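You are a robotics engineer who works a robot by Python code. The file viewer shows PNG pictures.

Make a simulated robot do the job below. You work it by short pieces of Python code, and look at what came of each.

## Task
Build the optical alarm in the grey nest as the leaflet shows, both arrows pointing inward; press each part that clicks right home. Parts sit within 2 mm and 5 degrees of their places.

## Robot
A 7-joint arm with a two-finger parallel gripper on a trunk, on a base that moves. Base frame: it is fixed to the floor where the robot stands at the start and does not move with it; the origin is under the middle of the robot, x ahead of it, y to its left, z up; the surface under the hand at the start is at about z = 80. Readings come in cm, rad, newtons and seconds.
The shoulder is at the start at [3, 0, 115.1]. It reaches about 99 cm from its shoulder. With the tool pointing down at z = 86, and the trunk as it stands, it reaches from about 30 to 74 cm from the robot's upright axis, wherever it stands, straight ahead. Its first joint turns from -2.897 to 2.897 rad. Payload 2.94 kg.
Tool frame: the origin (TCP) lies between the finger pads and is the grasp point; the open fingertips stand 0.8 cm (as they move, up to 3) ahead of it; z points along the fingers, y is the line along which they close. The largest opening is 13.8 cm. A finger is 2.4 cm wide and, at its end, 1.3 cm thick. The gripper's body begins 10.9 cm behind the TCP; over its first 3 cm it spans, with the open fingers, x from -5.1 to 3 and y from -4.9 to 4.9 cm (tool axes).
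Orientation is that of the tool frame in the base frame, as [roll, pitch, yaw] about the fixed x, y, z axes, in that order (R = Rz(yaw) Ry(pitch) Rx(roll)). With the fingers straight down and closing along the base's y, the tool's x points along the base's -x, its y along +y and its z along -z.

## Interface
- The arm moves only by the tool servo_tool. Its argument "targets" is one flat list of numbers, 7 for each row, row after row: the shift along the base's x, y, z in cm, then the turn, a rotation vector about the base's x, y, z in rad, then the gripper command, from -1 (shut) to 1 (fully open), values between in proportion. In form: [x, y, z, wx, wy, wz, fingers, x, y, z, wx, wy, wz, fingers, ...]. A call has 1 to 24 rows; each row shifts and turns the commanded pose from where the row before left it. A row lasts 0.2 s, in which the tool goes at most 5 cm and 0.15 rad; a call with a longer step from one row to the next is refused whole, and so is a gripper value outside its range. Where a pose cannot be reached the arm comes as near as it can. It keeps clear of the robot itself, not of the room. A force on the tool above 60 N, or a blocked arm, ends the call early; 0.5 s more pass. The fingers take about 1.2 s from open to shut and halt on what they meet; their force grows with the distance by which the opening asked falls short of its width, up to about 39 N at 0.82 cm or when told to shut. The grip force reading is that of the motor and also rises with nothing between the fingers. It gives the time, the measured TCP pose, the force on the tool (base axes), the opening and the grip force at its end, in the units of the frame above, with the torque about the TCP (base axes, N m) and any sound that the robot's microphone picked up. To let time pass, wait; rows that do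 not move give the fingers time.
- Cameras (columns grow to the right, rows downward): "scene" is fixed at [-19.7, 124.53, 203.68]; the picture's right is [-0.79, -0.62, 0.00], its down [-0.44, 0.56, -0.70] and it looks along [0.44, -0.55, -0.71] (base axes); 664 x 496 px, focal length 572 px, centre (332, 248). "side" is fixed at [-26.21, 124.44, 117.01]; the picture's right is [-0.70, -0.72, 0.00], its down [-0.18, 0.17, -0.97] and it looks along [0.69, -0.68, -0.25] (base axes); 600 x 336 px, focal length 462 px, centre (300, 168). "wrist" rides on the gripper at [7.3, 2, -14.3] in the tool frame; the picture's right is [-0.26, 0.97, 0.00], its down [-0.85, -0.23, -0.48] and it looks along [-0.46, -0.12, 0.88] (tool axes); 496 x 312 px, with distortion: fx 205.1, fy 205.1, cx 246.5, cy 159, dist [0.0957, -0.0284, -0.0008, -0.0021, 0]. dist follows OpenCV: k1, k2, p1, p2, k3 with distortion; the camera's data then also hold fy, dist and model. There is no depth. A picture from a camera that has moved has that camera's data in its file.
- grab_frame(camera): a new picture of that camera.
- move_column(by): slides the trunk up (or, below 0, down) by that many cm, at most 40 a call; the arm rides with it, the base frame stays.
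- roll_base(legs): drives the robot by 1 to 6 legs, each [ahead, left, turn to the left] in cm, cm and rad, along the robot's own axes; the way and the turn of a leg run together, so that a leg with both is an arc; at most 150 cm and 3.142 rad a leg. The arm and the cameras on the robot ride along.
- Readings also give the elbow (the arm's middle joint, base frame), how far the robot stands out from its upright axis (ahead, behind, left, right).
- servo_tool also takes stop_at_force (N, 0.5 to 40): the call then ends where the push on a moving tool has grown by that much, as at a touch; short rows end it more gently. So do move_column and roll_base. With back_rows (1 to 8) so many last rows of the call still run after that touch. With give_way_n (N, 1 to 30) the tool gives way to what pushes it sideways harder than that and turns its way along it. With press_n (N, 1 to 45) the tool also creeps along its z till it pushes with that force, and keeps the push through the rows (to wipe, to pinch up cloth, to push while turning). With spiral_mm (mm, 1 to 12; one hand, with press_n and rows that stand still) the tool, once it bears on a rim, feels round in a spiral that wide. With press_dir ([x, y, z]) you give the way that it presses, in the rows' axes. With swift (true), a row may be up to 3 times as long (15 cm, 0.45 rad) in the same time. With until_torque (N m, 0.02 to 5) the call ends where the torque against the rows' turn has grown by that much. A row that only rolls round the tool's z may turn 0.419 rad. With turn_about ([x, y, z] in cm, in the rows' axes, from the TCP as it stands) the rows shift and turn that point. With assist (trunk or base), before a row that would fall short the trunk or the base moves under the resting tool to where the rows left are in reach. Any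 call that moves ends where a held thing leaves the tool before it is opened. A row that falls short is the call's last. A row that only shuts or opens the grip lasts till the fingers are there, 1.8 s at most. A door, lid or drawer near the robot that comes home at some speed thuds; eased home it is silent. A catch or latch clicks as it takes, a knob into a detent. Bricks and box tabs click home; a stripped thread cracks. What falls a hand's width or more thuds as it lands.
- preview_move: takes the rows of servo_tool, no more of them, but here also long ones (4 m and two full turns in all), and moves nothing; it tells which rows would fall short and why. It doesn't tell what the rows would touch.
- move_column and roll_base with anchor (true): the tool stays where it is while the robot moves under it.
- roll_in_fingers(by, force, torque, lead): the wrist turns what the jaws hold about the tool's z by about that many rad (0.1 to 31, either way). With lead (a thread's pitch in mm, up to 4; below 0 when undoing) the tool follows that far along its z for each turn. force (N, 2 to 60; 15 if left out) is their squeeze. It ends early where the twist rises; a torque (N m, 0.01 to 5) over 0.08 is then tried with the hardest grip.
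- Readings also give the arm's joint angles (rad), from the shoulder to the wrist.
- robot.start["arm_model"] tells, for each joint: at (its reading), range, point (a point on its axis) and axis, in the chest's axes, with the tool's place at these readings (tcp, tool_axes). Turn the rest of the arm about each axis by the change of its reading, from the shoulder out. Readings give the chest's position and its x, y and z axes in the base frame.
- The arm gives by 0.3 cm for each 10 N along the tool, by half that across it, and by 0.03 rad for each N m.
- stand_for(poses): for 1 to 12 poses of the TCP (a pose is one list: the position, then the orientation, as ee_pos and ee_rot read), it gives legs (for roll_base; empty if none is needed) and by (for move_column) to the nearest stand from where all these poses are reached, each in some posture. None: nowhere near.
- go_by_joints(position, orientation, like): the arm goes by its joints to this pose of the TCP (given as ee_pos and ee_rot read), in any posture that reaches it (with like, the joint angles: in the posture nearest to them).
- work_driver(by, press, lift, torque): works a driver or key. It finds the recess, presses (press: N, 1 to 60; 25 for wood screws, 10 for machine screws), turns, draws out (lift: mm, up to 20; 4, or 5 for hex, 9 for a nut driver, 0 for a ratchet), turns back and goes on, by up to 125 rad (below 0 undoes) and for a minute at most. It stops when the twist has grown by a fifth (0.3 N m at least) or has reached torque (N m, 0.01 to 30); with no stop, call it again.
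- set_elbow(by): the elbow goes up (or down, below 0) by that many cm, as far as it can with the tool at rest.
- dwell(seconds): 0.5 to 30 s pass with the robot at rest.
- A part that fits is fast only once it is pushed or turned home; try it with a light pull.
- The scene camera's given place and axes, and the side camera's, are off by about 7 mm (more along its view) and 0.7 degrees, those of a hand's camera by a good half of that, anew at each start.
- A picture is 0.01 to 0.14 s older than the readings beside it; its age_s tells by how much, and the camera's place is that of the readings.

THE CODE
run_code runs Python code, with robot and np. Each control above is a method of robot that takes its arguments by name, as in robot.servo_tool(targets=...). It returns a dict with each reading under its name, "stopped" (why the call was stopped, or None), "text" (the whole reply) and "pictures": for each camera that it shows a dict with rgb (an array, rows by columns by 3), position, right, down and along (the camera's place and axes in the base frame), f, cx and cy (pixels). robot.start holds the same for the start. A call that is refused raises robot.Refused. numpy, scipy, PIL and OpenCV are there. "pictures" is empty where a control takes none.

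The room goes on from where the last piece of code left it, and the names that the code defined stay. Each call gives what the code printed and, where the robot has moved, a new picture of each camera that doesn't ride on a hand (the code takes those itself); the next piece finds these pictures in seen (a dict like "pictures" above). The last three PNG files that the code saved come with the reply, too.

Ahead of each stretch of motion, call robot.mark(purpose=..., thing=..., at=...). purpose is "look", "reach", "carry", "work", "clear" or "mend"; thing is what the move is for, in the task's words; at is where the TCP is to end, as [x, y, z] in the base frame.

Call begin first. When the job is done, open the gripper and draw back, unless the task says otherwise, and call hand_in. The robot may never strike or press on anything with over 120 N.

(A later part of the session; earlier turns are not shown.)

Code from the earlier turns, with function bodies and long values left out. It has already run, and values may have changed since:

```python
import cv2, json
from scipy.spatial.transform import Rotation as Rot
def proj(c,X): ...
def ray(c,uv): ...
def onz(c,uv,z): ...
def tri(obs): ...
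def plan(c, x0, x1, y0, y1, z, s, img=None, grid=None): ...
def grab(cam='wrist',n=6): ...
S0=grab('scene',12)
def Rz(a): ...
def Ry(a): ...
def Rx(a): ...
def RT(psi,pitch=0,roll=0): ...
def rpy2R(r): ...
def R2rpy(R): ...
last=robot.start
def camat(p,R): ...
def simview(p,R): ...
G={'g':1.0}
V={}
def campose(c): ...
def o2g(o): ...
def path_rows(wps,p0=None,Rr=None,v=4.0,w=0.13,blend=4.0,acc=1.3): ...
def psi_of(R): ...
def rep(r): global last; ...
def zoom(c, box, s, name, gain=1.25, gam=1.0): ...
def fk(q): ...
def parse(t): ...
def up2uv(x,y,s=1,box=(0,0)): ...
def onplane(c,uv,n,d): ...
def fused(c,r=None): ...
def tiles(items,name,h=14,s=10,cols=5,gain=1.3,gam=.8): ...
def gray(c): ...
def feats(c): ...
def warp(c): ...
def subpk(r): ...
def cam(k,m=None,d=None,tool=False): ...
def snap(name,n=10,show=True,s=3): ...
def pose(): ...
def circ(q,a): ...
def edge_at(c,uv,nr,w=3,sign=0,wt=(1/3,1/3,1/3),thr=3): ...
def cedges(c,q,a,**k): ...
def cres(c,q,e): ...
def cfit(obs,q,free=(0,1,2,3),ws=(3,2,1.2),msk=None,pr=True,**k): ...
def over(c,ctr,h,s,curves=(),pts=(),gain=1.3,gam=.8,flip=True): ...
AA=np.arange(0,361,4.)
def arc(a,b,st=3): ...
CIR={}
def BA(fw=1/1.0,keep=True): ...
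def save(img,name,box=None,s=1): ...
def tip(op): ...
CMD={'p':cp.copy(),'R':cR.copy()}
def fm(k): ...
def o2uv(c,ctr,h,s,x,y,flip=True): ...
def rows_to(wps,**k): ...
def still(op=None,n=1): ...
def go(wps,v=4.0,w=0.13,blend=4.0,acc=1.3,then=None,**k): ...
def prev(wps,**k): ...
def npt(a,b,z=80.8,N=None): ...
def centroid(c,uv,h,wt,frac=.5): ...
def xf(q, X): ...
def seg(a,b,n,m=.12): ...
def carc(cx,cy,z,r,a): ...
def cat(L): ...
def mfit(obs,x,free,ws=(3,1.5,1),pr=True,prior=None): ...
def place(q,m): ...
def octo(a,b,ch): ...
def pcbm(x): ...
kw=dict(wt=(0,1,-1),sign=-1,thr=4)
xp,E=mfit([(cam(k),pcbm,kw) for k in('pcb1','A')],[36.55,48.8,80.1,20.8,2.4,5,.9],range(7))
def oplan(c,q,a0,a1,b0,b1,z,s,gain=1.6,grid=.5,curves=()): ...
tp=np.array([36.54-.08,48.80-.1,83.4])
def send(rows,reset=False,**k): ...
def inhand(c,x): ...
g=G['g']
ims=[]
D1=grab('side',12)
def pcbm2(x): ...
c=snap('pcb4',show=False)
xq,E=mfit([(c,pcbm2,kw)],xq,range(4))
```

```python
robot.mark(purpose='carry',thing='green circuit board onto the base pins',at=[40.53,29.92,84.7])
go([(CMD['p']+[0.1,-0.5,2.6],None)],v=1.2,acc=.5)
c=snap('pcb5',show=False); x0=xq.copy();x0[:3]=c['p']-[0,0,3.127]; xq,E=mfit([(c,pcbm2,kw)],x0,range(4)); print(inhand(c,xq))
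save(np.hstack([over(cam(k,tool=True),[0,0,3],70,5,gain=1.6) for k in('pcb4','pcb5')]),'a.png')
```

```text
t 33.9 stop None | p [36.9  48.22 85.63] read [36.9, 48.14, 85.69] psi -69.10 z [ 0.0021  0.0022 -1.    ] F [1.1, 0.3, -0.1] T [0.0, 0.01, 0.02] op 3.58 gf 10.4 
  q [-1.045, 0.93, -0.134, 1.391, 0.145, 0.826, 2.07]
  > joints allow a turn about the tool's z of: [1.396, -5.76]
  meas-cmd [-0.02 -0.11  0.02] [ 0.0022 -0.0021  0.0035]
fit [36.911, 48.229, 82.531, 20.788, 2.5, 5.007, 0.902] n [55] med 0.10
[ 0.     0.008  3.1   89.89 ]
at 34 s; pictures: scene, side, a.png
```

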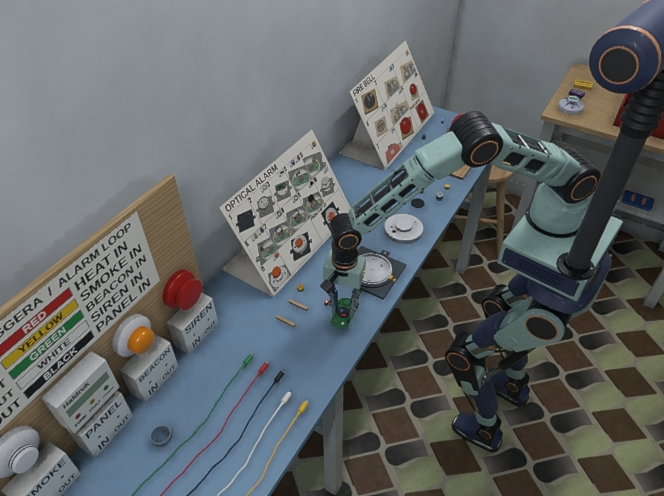

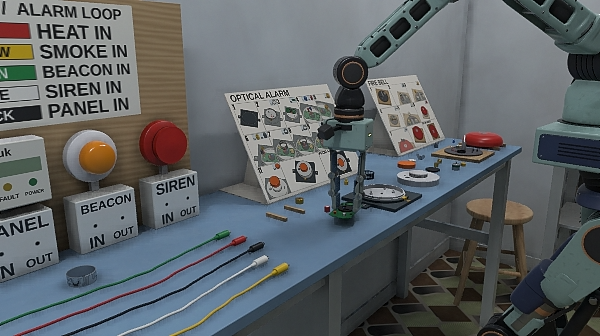

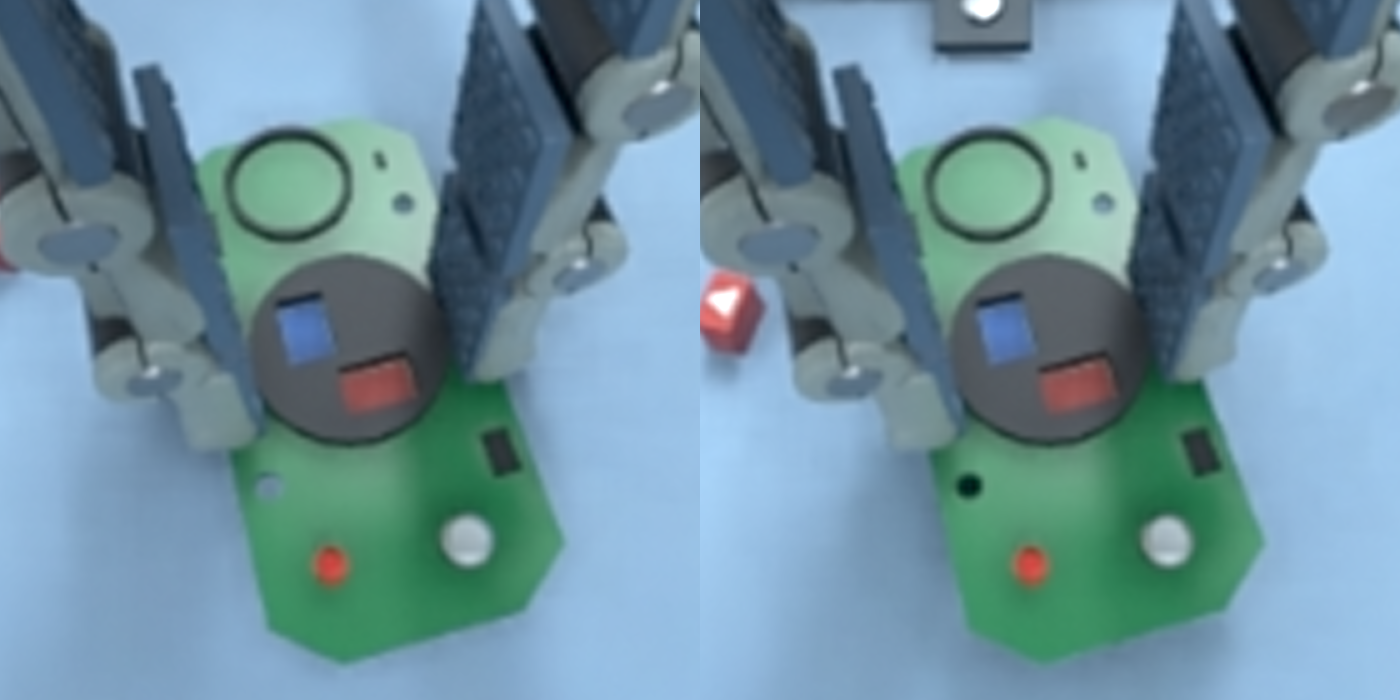

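```python
go([([37.6,45,86.6],RT(-72)),([40.53,29.92,86.4],RT(-83.1)),([40.53,29.92,85.7],RT(-83.1))],v=3,acc=.8,blend=2)
def basefit(c,a=AA,pr=True):
    return cfit([(c,a)],CIR['basein2'][0],ws=(2.5,1.5,1),free=(0,1),sign=1,thr=4,pr=pr)
c=snap('pcb6'); x0=xq.copy();x0[:3]=c['p']-[0,0,3.11];x0[3]=psi_of(c['R'])+89.89; xq,E=mfit([(c,pcbm2,dict(wt=(-.5,1,-.5),sign=-1,thr=4))],x0,range(4)); print(inhand(c,xq))
qb,Eb=basefit(c,np.r_[arc(30,70),arc(125,170),arc(230,255)])
qn,En=cfit([(c,arc(40,170))],CIR['ring'][0],ws=(2,1),free=(0,1),sign=-1,thr=1)
save(over(c,[40.5,30,82],90,7,[circ(qb,AA)],E+Eb+En,gain=1.3),'a.png')
```

```text
t 36.5 stop None | p [40.47 29.98 85.64] read [40.51, 29.95, 85.64] psi -83.08 z [ 0.0012  0.0004 -1.    ] F [0.2, -0.4, 0.5] T [-0.03, -0.04, 0.03] op 3.58 gf 10.5 
  q [-0.822, 0.714, -0.187, 1.859, 0.218, 0.586, 1.95]
  > joints allow a turn about the tool's z of: [1.745, -5.934]
  meas-cmd [-0.06  0.06 -0.06] [ 0.0004 -0.0012  0.0003]
fit [40.478, 30.015, 82.591, 6.708, 2.5, 5.007, 0.902] n [50] med 0.12
[ 0.037  0.009  3.051 89.79 ]
circle [40.557 29.954 82.197  5.338] n [37] med 0.10
circle [40.564 29.957 81.448  6.806] n [44] med 0.09
at 36 s; pictures: scene, side, w.png, a.png
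```

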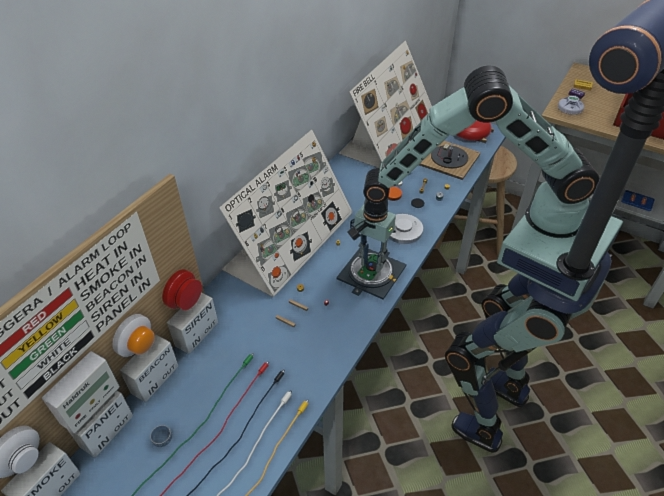

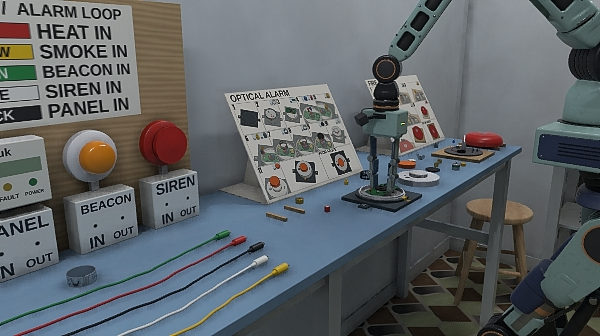

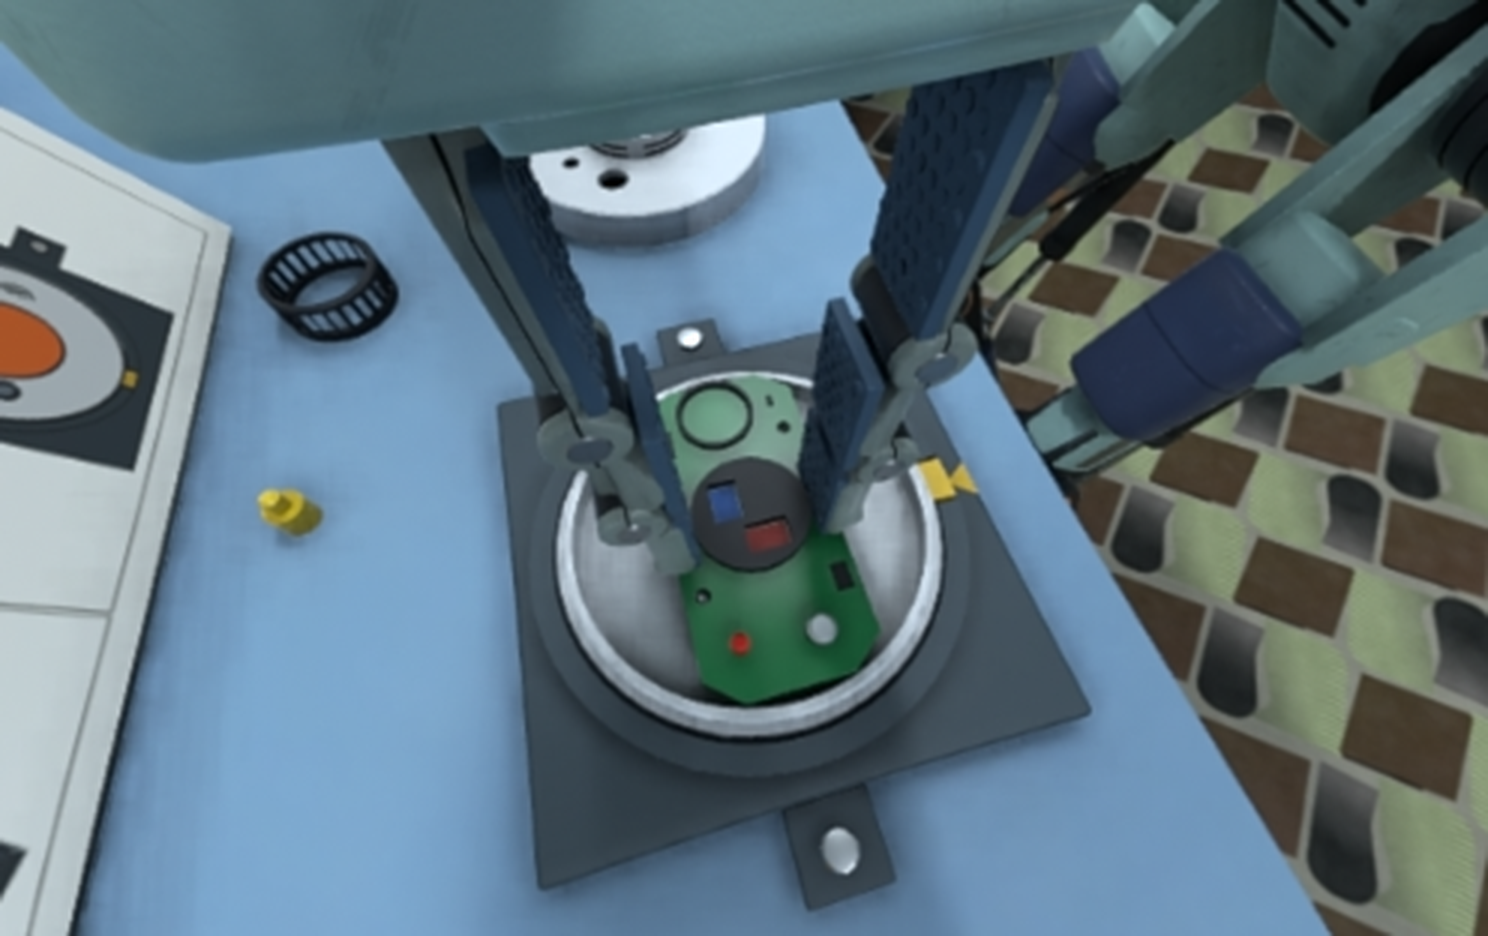

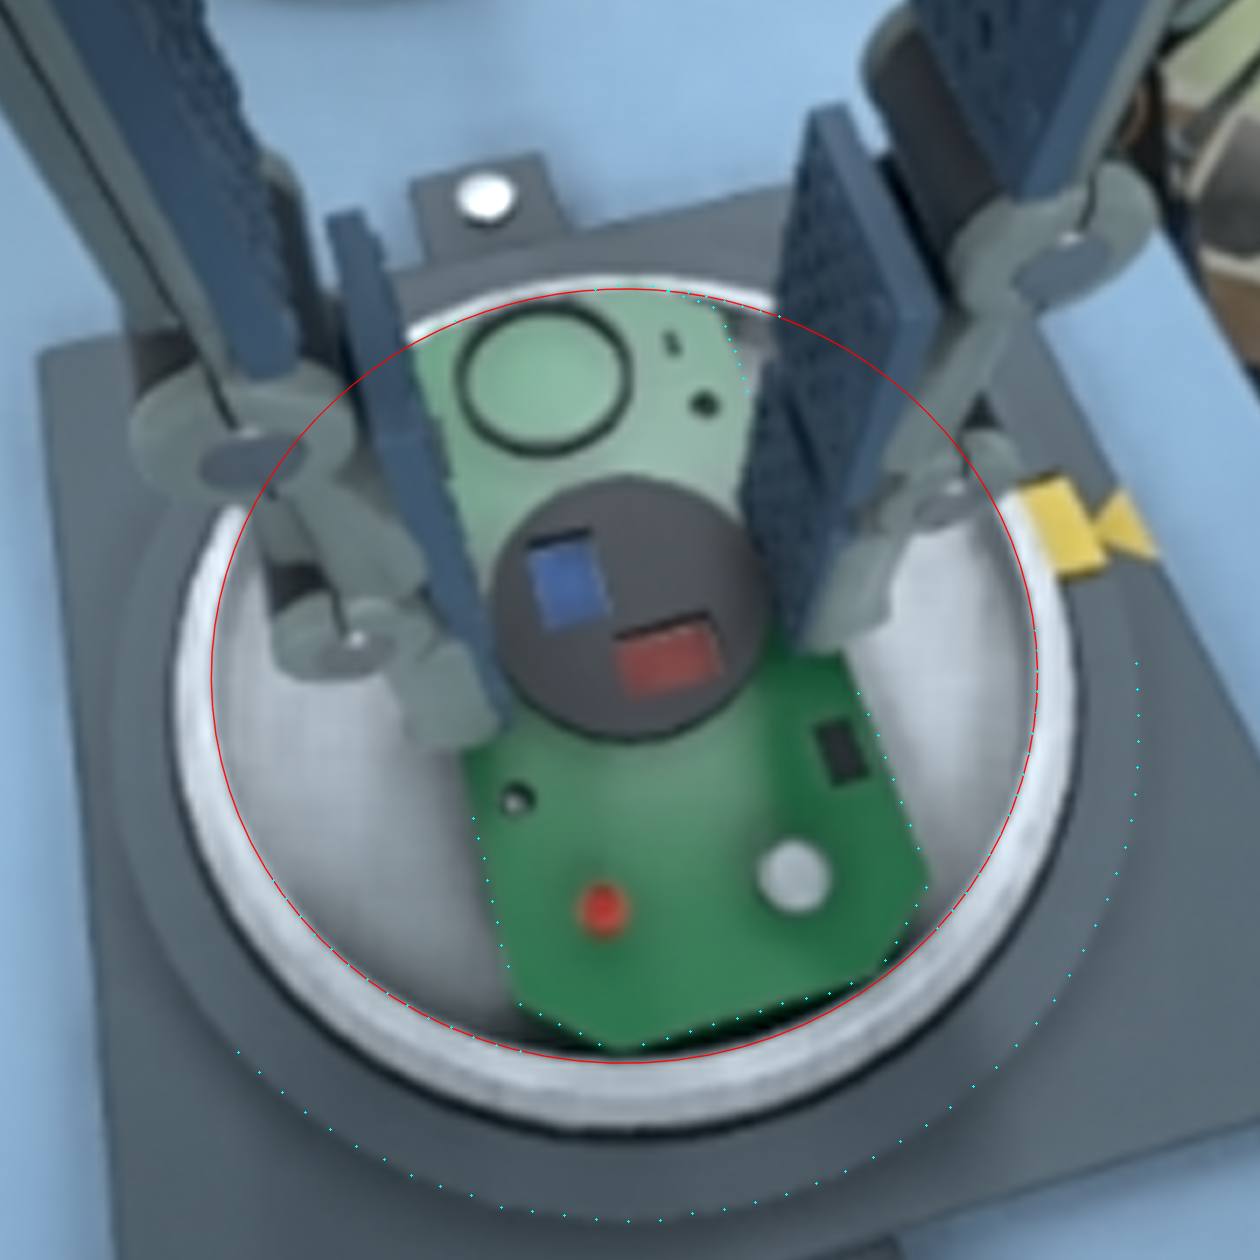

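```python
g=G['g']
send([[.08,-.03,-.15,0,0,.001,g]]+[[0,0,-.15,0,0,0,g]]*8,stop_at_force=6)
c=snap('pcb7',show=False); x0=xq.copy();x0[:3]=c['p']-[0,0,3.11]; xq,E=mfit([(c,pcbm2,dict(wt=(-.5,1,-.5),sign=-1,thr=4))],x0,range(4)); print(inhand(c,xq))
qb,Eb=basefit(c,np.r_[arc(30,70),arc(125,170),arc(255,300)])
save(over(c,[40.5,30,82],90,7,gain=1.3),'a.png')
```

```text
t 38.6 stop stopped in row 8: the force on the tool changed by as much as was asked; the commanded pose now lies on the row's line, as far along as the tool got | p [40.61 29.91 84.79] read [40.57, 29.87, 84.76] psi -83.09 z [ 0.0024  0.0005 -1.    ] F [0.2, 1.2, 0.4] T [0.0, -0.03, 0.0] op 3.58 gf 10.0 
  q [-0.817, 0.731, -0.183, 1.855, 0.223, 0.572, 1.943]
  > joints allow a turn about the tool's z of: [1.745, -5.934]
  > stopped in row 8: the force on the tool changed by as much as was asked; the commanded pose now lies on the row's line, as far along as the tool got
  meas-cmd [-0.    0.02  0.29] [ 0.0005 -0.0024 -0.0008]
fit [40.615, 29.93, 81.72, 6.832, 2.5, 5.007, 0.902] n [50] med 0.14
[ 0.017  0.002  3.07  89.92 ]
circle [40.604 29.939 82.197  5.338] n [45] med 0.11
at 39 s; pictures: scene, side, a.png
```

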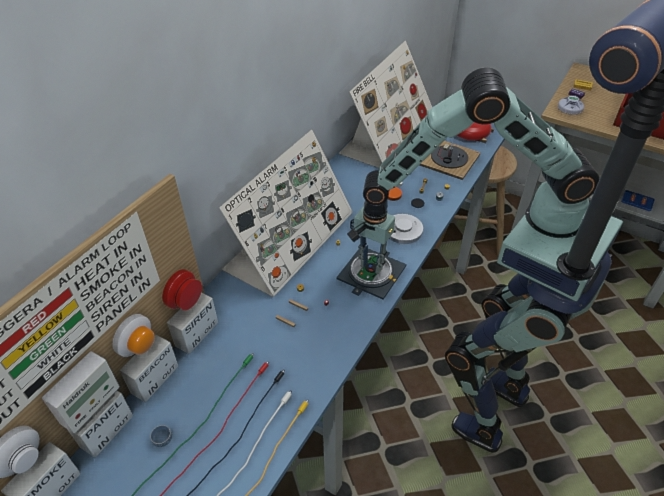

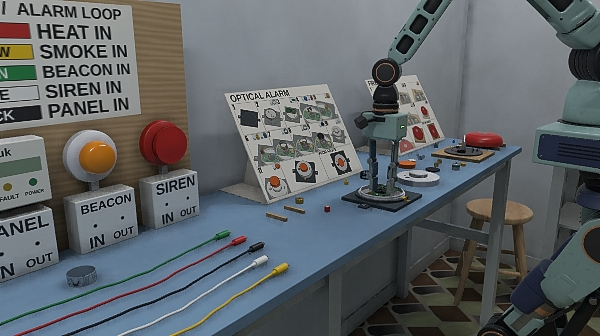

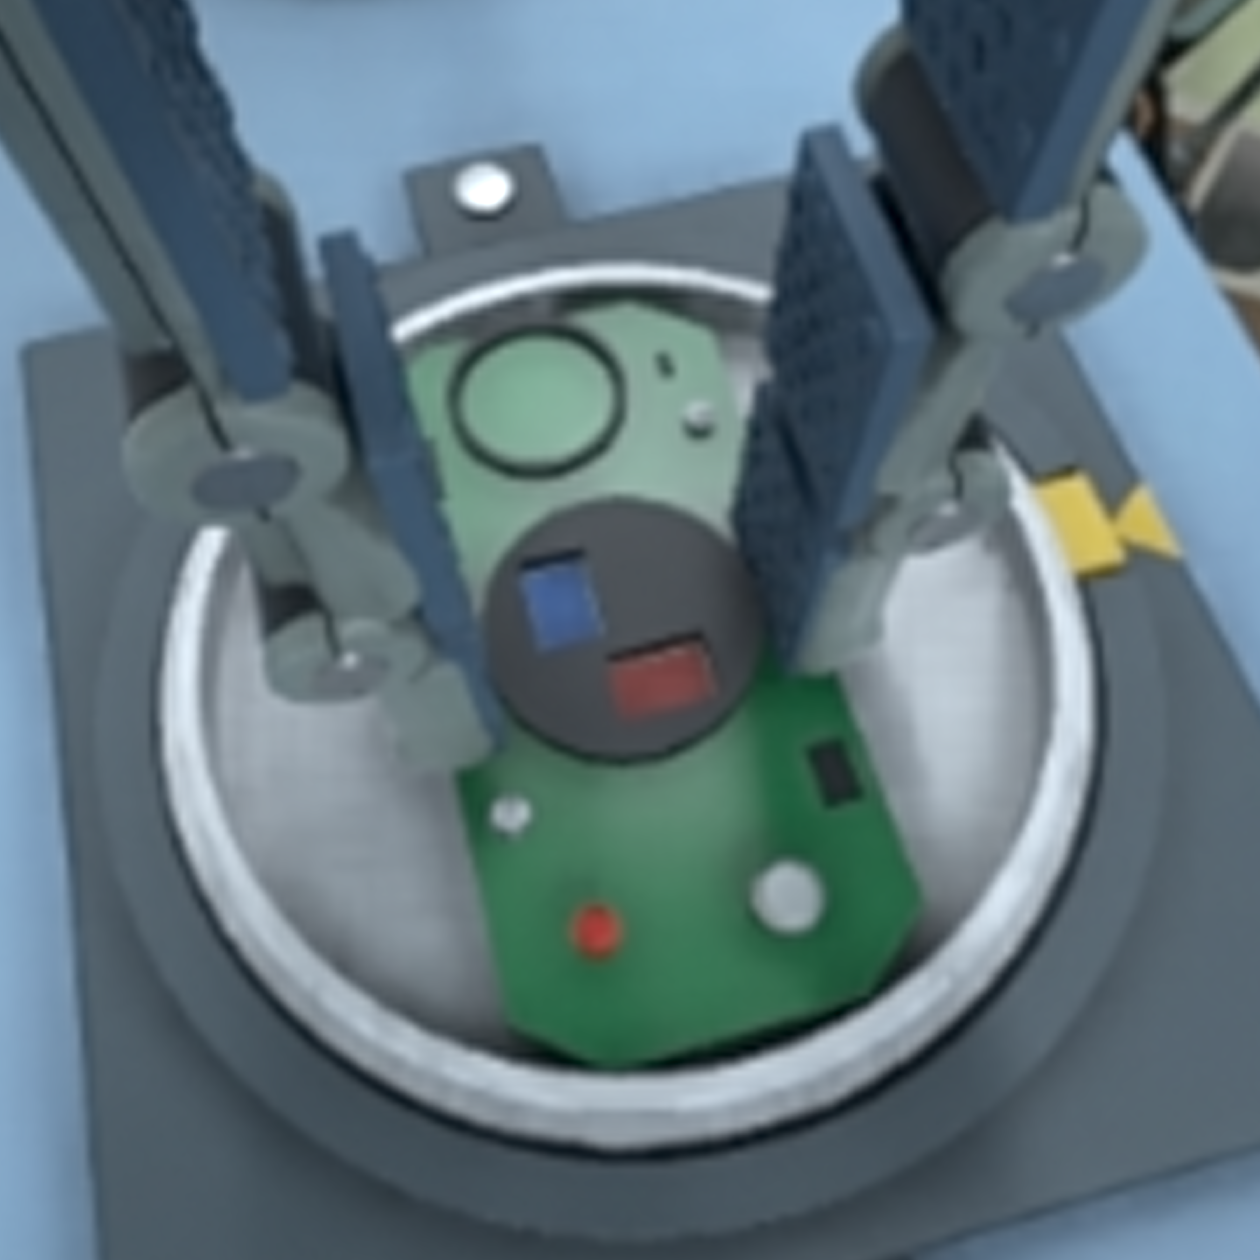

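```python
robot.mark(purpose='work',thing='press the circuit board home',at=[40.6,29.9,84.7])
g=G['g']
r=send([[0,0,-.2,0,0,0,g]]*4+[[0,0,0,0,0,0,g]]*2)
print(r['text'])
c=snap('pcb8',show=False); x0=xq.copy();x0[:3]=c['p']-[0,0,3.11]; xq,E=mfit([(c,pcbm2,dict(wt=(-.5,1,-.5),sign=-1,thr=4))],x0,range(4)); print(inhand(c,xq))
for k in('pcb6','pcb7','pcb8'):
    q,_=cfit([(cam(k),np.r_[arc(30,70),arc(125,170),arc(255,300)])],CIR['basein2'][0],ws=(2.5,1.5,1),free=(0,1,2),sign=1,thr=4);print(V[k]['p'][2]-q[2])
```

```text
t 39.9 stop None | p [40.61 29.92 84.75] read [40.57, 29.88, 84.72] psi -83.08 z [ 0.0041  0.0009 -1.    ] F [-0.8, -2.3, 18.8] T [-0.1, 0.05, 0.02] op 3.58 gf 10.3 
  q [-0.817, 0.737, -0.183, 1.85, 0.223, 0.572, 1.943]
  > mean force: [-1.38, -2.74, 18.25]
  > joints allow a turn about the tool's z of: [1.745, -5.934]
  meas-cmd [-0.    0.03  0.76] [ 0.0009 -0.0041 -0.0007]
clock: 39.9
ee_pos: [40.57, 29.88, 84.72]
ee_rot: [3.137, -0.001, 1.691]
ft_force: [-0.8, -2.3, 18.8]
mean force: [-1.38, -2.74, 18.25]
wrist_torque: [-0.1, 0.05, 0.02]
opening: 3.58
grip_force: 10.3
joint angles: [-0.817, 0.737, -0.183, 1.85, 0.223, 0.572, 1.943]
elbow: [21.75, 19.2, 139.45]
joints allow a turn about the tool's z of: [1.745, -5.934]
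trunk travel left (down, up): [-37.1, 8.3]
robot x, y, heading: [-0.08, 0.33, 0.001]
stands out: [45.8, 28.3, 39.7, 28.3]
chest position: [-0.01, -0.14, 115.09]
chest axes: [[1.0, -0.0001, 0.0013], [0.0, 1.0, 0.0012], [-0.0013, -0.0012, 1.0]]
fit [40.619, 29.937, 81.688, 6.818, 2.5, 5.007, 0.902] n [49] med 0.18
[ 0.015  0.001  3.059 89.9  ]
circle [40.557 29.954 82.204  5.338] n [45] med 0.08
3.4375281480266864
circle [40.593 29.933 82.09   5.338] n [45] med 0.09
2.699868256059318
circle [40.592 29.943 82.086  5.338] n [45] med 0.10
2.6616349668287285
at 40 s; pictures: scene, side
```

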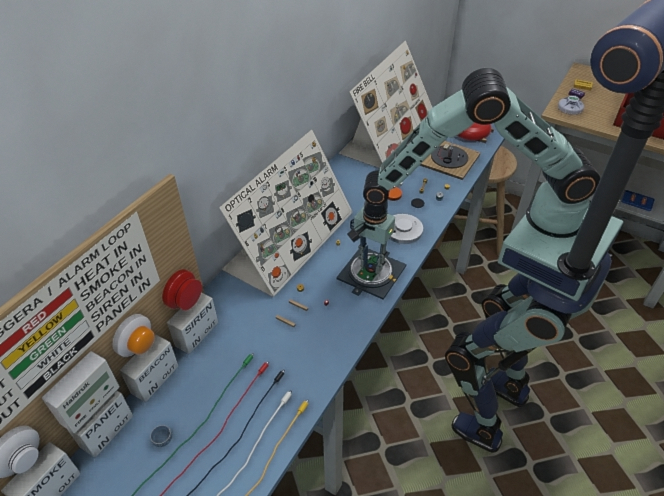

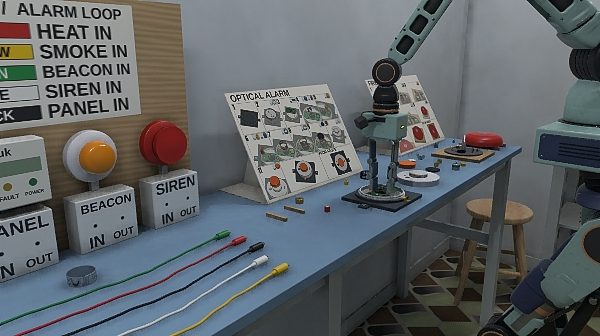

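```python
print(tri([(cam('base7'),up2uv(1186,437,3)),(cam('base4'),up2uv(1117,421,3)),(cam('pcb1'),up2uv(1015,400,3))]))
print('knee',tri([(S0,np.array([456.,360])),(cam('base4'),up2uv(1117,421,3))]))
print('foot',onz(S0,np.array([[453.,425],[490,449],[490,390],[335,492]]),0))
cs=cam('start')
print('blue',onz(cs,np.array([348.5/2,453.5/2]),80.7),'grey',onz(cs,np.array([448/2,431.5/2]),80.9))
print('edge',onz(cs,np.array([[150/2,323/2],[500/2,177/2],[900/2,2/2]]),80),onz(cam('pcb1'),np.array([up2uv(925,85,3),up2uv(1150,930,3)]),80))
def pl(p,psi): return [*map(float,p),*map(float,R2rpy(RT(psi)))]
print(robot.stand_for(poses=[pl([63.7,-50.3,83],0),pl([53,47.5,83],0),pl([40.5,30,85],0)])['text'])
print(robot.stand_for(poses=[pl([63.7,-50.3,83],0),pl([40.5,30,85],0)])['text'])
print(robot.stand_for(poses=[pl([63.3,-37,83],0),pl([53,47.5,83],0)])['text'])
D1=grab('side',8);S1=grab('scene',8)
save(np.hstack([cv2.resize(D1['rgb'][110:336,380:600]*1.8,(880,904),interpolation=cv2.INTER_CUBIC),cv2.resize(S1['rgb'][100:496,290:620]*1.5,(753,904),interpolation=cv2.INTER_CUBIC)]),'a.png')
save(np.hstack([over(cs,[63.7,-50.3,80.7],12,25),over(cs,[63.3,-37,80.9],12,25),over(cam('pcb5'),[44,46.5,80.7],15,20)]),'b.png')
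save(np.hstack([plan(cs,61,66,-53,-48,81.3,120,grid=1),plan(cam('pcb5'),41.5,46.5,44,49,81.3,120,grid=1)])*1.3,'c.png')
```

```text
(array([101.76991219, 157.96713337, 244.66604576]), [array([-10100. ,     -2.4]), array([-10123. ,      5.7]), array([-10157. ,     -2.2])])
knee (array([15.79837434,  6.97557514, 48.44647936]), [array([ 10.8, -28.9]), array([  6.9, -38. ])])
foot [[ 9.38762732 12.80870489  0.        ]
 [-6.22839582 12.71171514  0.        ]
 [ 5.32603484 -9.68190286  0.        ]
 [29.23854867 60.81714902  0.        ]]
blue [ 63.45280509 -50.44601278  80.7       ] grey [ 63.3671266  -37.10629103  80.9       ]
edge [[ 40.69956119 -62.06906816  80.        ]
 [ 35.71670091 -22.98525521  80.        ]
 [ 32.23768133   8.60702255  80.        ]] [[30.18132504 24.41344691 80.        ]
 [26.20763663 57.89723197 80.        ]]
legs: [[30.0, -7.5, 0.0]]
by: -30.0
legs: [[15.0, -15.0, 0.0]]
by: 0.0
legs: [[15.0, 0.0, 0.0]]
by: 0.0
at 40 s; pictures: scene, side, a.png, b.png, c.png
```

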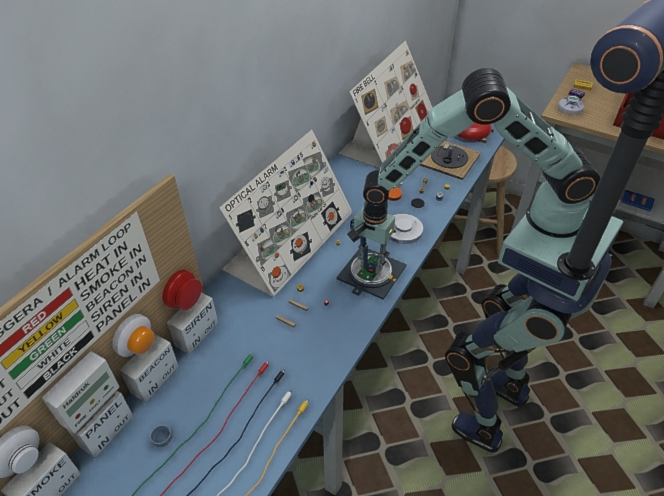

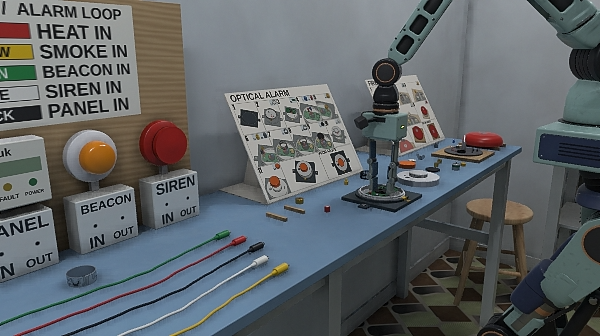

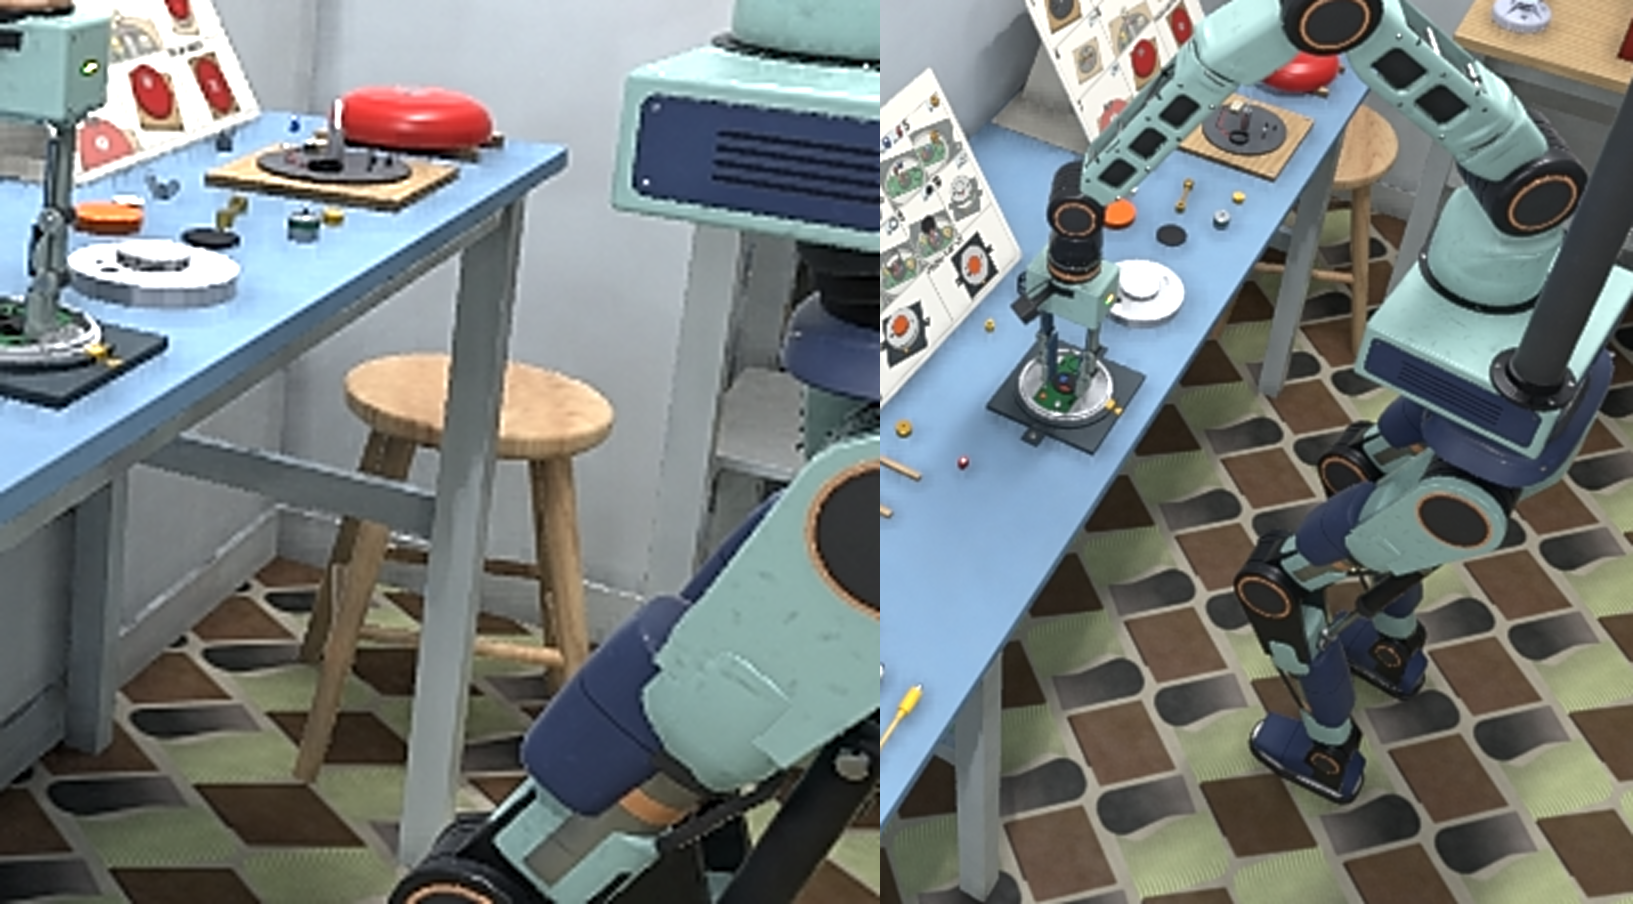

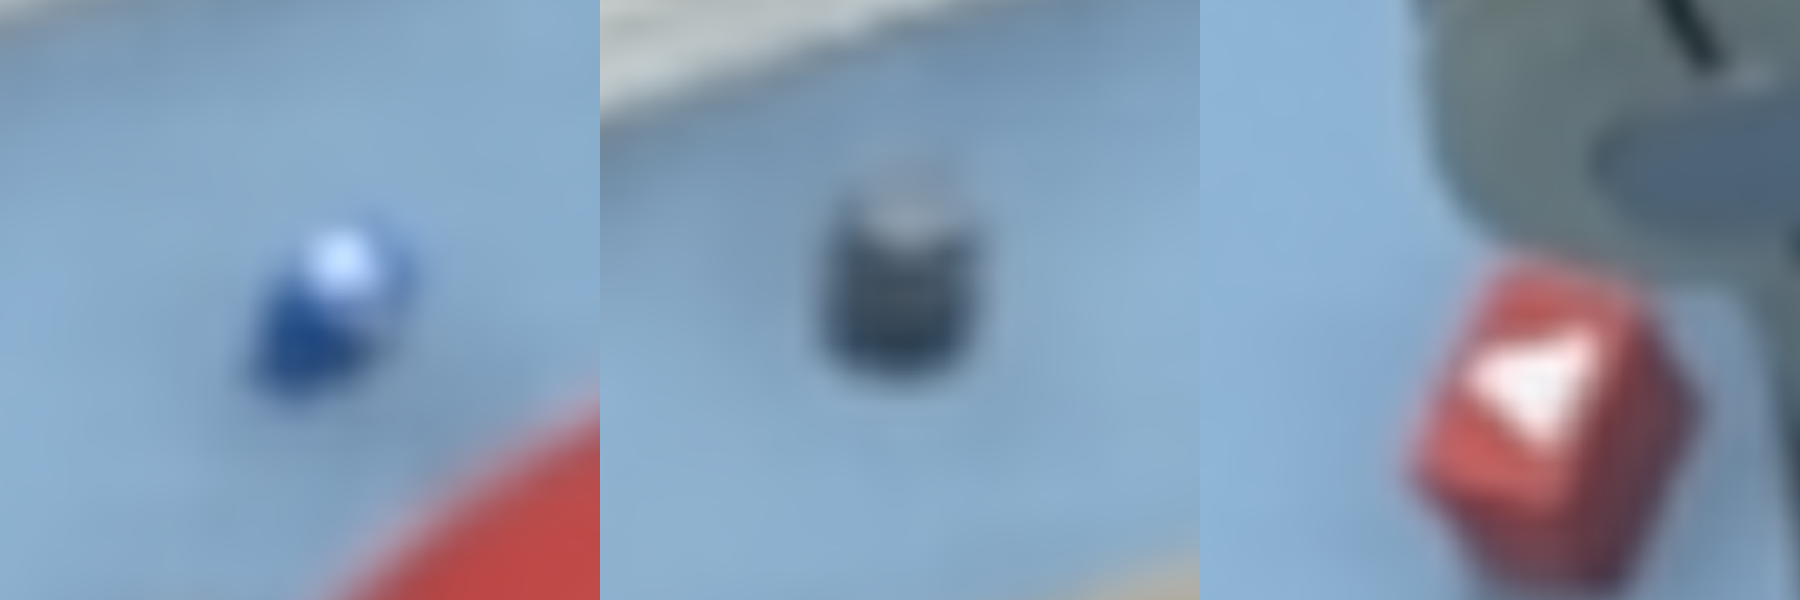

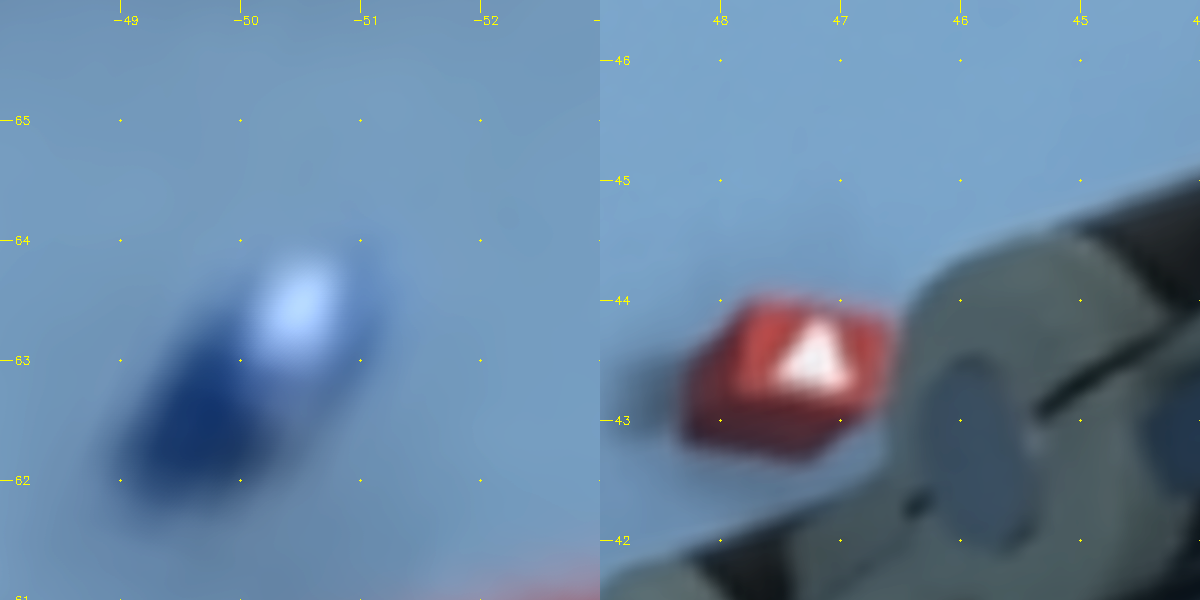

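```python
robot.mark(purpose='clear',thing='circuit board',at=[40.6,29.9,91])
g=G['g']
rows=[[0,0,.4,0,0,0,g],[0,0,.4,0,0,0,g],[0,0,0,0,0,0,o2g(4.6)]]
G['g']=o2g(4.6); r2=path_rows([([40.6,29.5,90.5],None,4.6)],CMD['p']+[0,0,.8],CMD['R']); G['g']=g
send(np.vstack([rows,r2]))
c=snap('pcb9',show=False); save(over(c,[40.5,30,82],70,8,gain=1.3),'a.png')
def roll(legs):
    p0,R0_=pose(); b0=np.array(last['chest position']); A0=np.array(last['chest axes']).T
    r=rep(robot.roll_base(legs=legs)); b1=np.array(r['chest position']); A1=np.array(r['chest axes']).T
    print('  base',r['robot x, y, heading'],b1,A1[:,0])
    D=Rz(np.degrees(np.arctan2(A1[1,0],A1[0,0])-np.arctan2(A0[1,0],A0[0,0])))
    CMD['p']=b1+D@(CMD['p']-b0); CMD['R']=D@CMD['R']; p,R=pose()
    print('  meas-cmd',(p-CMD['p']).round(2),Rot.from_matrix(R@CMD['R'].T).as_rotvec().round(4)); CMD['p'],CMD['R']=p,R
    return r
robot.mark(purpose='reach',thing='blue arrow part',at=[63.3,-50.4,83.3])
r=roll([[9,-7,0]])
assert not r['stopped']
W=[([52,-10,94],RT(-55),3.0),([62.5,-47,93],RT(-35),2.6),([63.3,-50.4,89],RT(-35),2.6)]
prev(W)
```

```text
t 42.2 stop None | p [40.66 29.69 90.64] read [40.51, 29.71, 90.66] psi -83.15 z [ 0.0029  0.0004 -1.    ] F [0.2, 0.4, 0.0] T [0.03, 0.02, -0.01] op 4.6 gf 0.0 
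  q [-0.841, 0.611, -0.22, 1.862, 0.195, 0.686, 1.958]
  > joints allow a turn about the tool's z of: [1.745, -5.934]
  meas-cmd [0.06 0.19 0.14] [ 0.0004 -0.0029 -0.0019]
t 43.6 stop None | p [49.5  22.33 90.55] read [49.44, 22.36, 90.55] psi -83.22 z [ 0.0032  0.0001 -1.    ] F [-0.1, -0.2, -0.6] T [-0.02, 0.0, 0.01] op 4.6 gf 0.0 
  q [-0.841, 0.611, -0.22, 1.864, 0.195, 0.686, 1.958]
  base [8.68, -7.22, -0.002] [  8.8   -7.22 115.1 ] [ 1.     -0.0019 -0.0001]
  meas-cmd [0.08 0.1  0.05] [ 0.0001 -0.0032 -0.0012]
23 rows every row is in reach
at 44 s; pictures: scene, side, a.png
```

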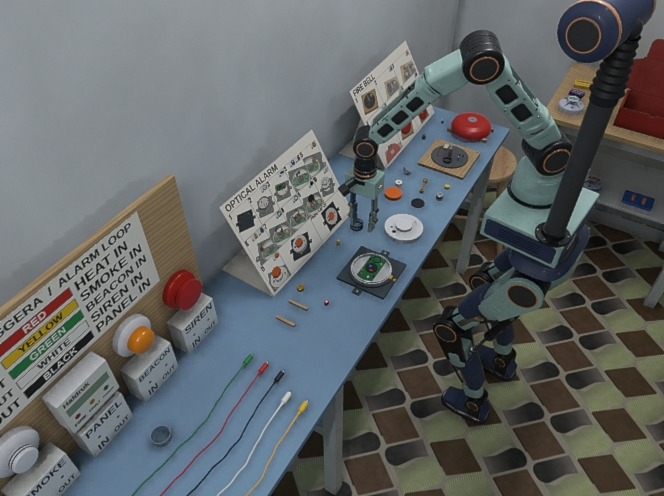

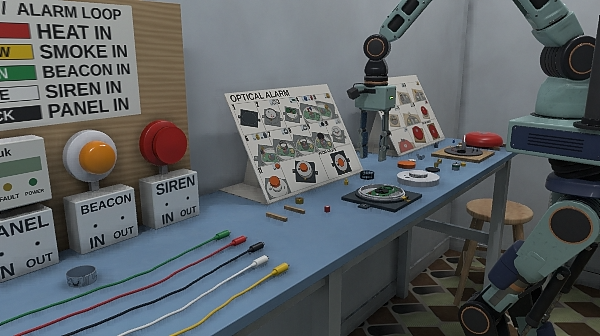

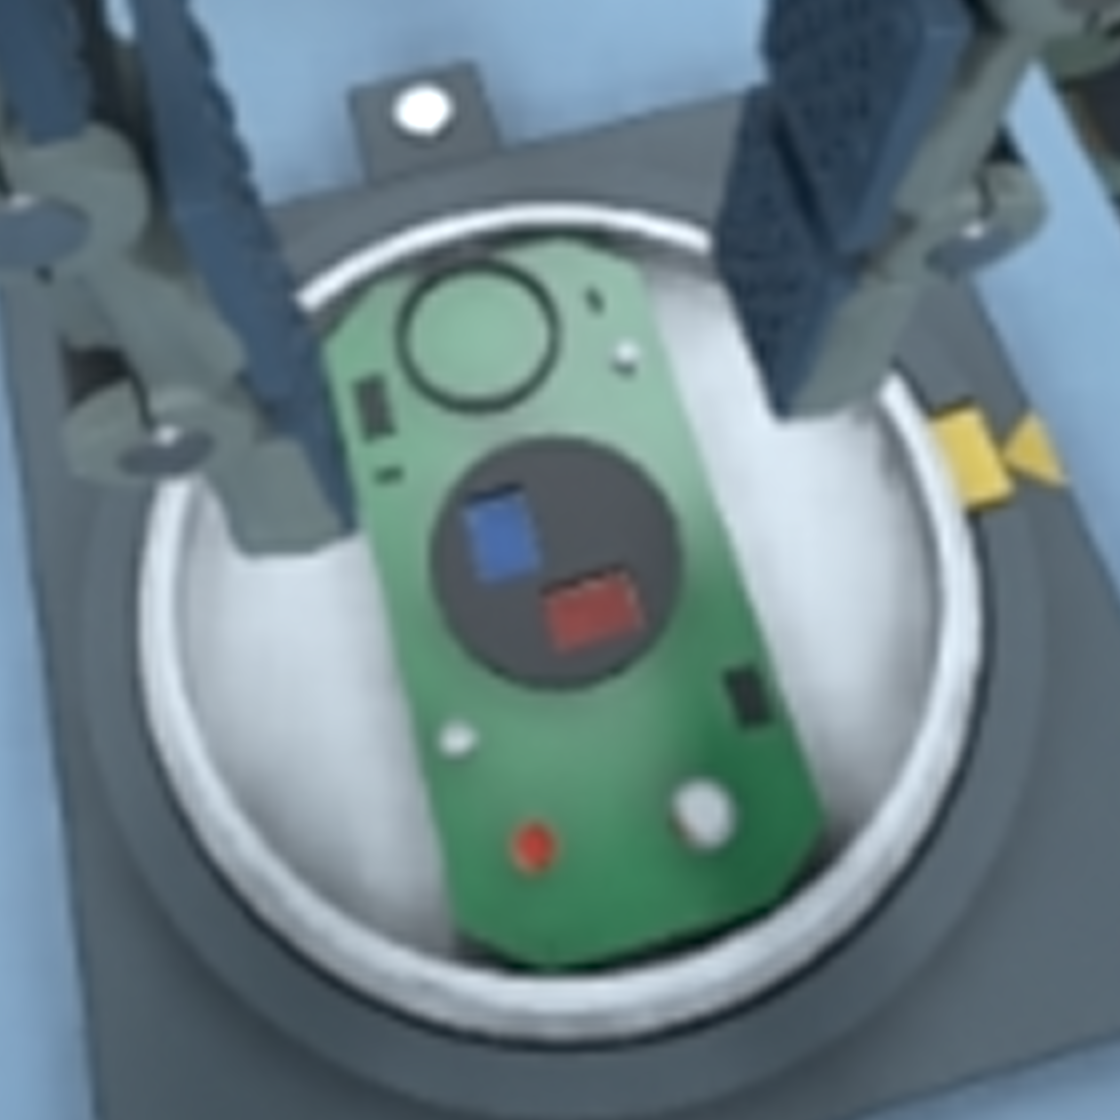

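```python
c=snap('s2',show=False); save(np.clip(c['rgb'][::-1,::-1]*1.25,0,255),'b.png',None,2.5)
cfit([(c,arc(0,357))],CIR['basein2'][0],ws=(3,1.5,1),free=(0,1,2),sign=1,thr=4)
go(W); c=snap('blue1',14)
save(np.hstack([over(c,[63.3,-50.4,80.7],20,15),plan(c,61,66,-53,-48,81.3,120,img=c['rgb']*1.3,grid=1)]),'a.png')
```

```text
circle [40.575 29.985 82.117  5.338] n [92] med 0.09
t 48.6 stop None | p [ 63.3  -50.5   88.96] read [63.2, -50.56, 88.94] psi -35.11 z [-0.0057  0.0018 -1.    ] F [-0.5, -0.9, -0.5] T [-0.01, 0.03, -0.02] op 2.71 gf 0.1 
  q [0.646, 1.129, -0.124, 0.867, 0.122, 1.155, -0.138]
  > joints allow a turn about the tool's z of: [3.316, -3.142]
  meas-cmd [ 0.   -0.1  -0.04] [ 0.0018  0.0057 -0.0019]
at 49 s; pictures: scene, side, b.png, w.png, a.png
```

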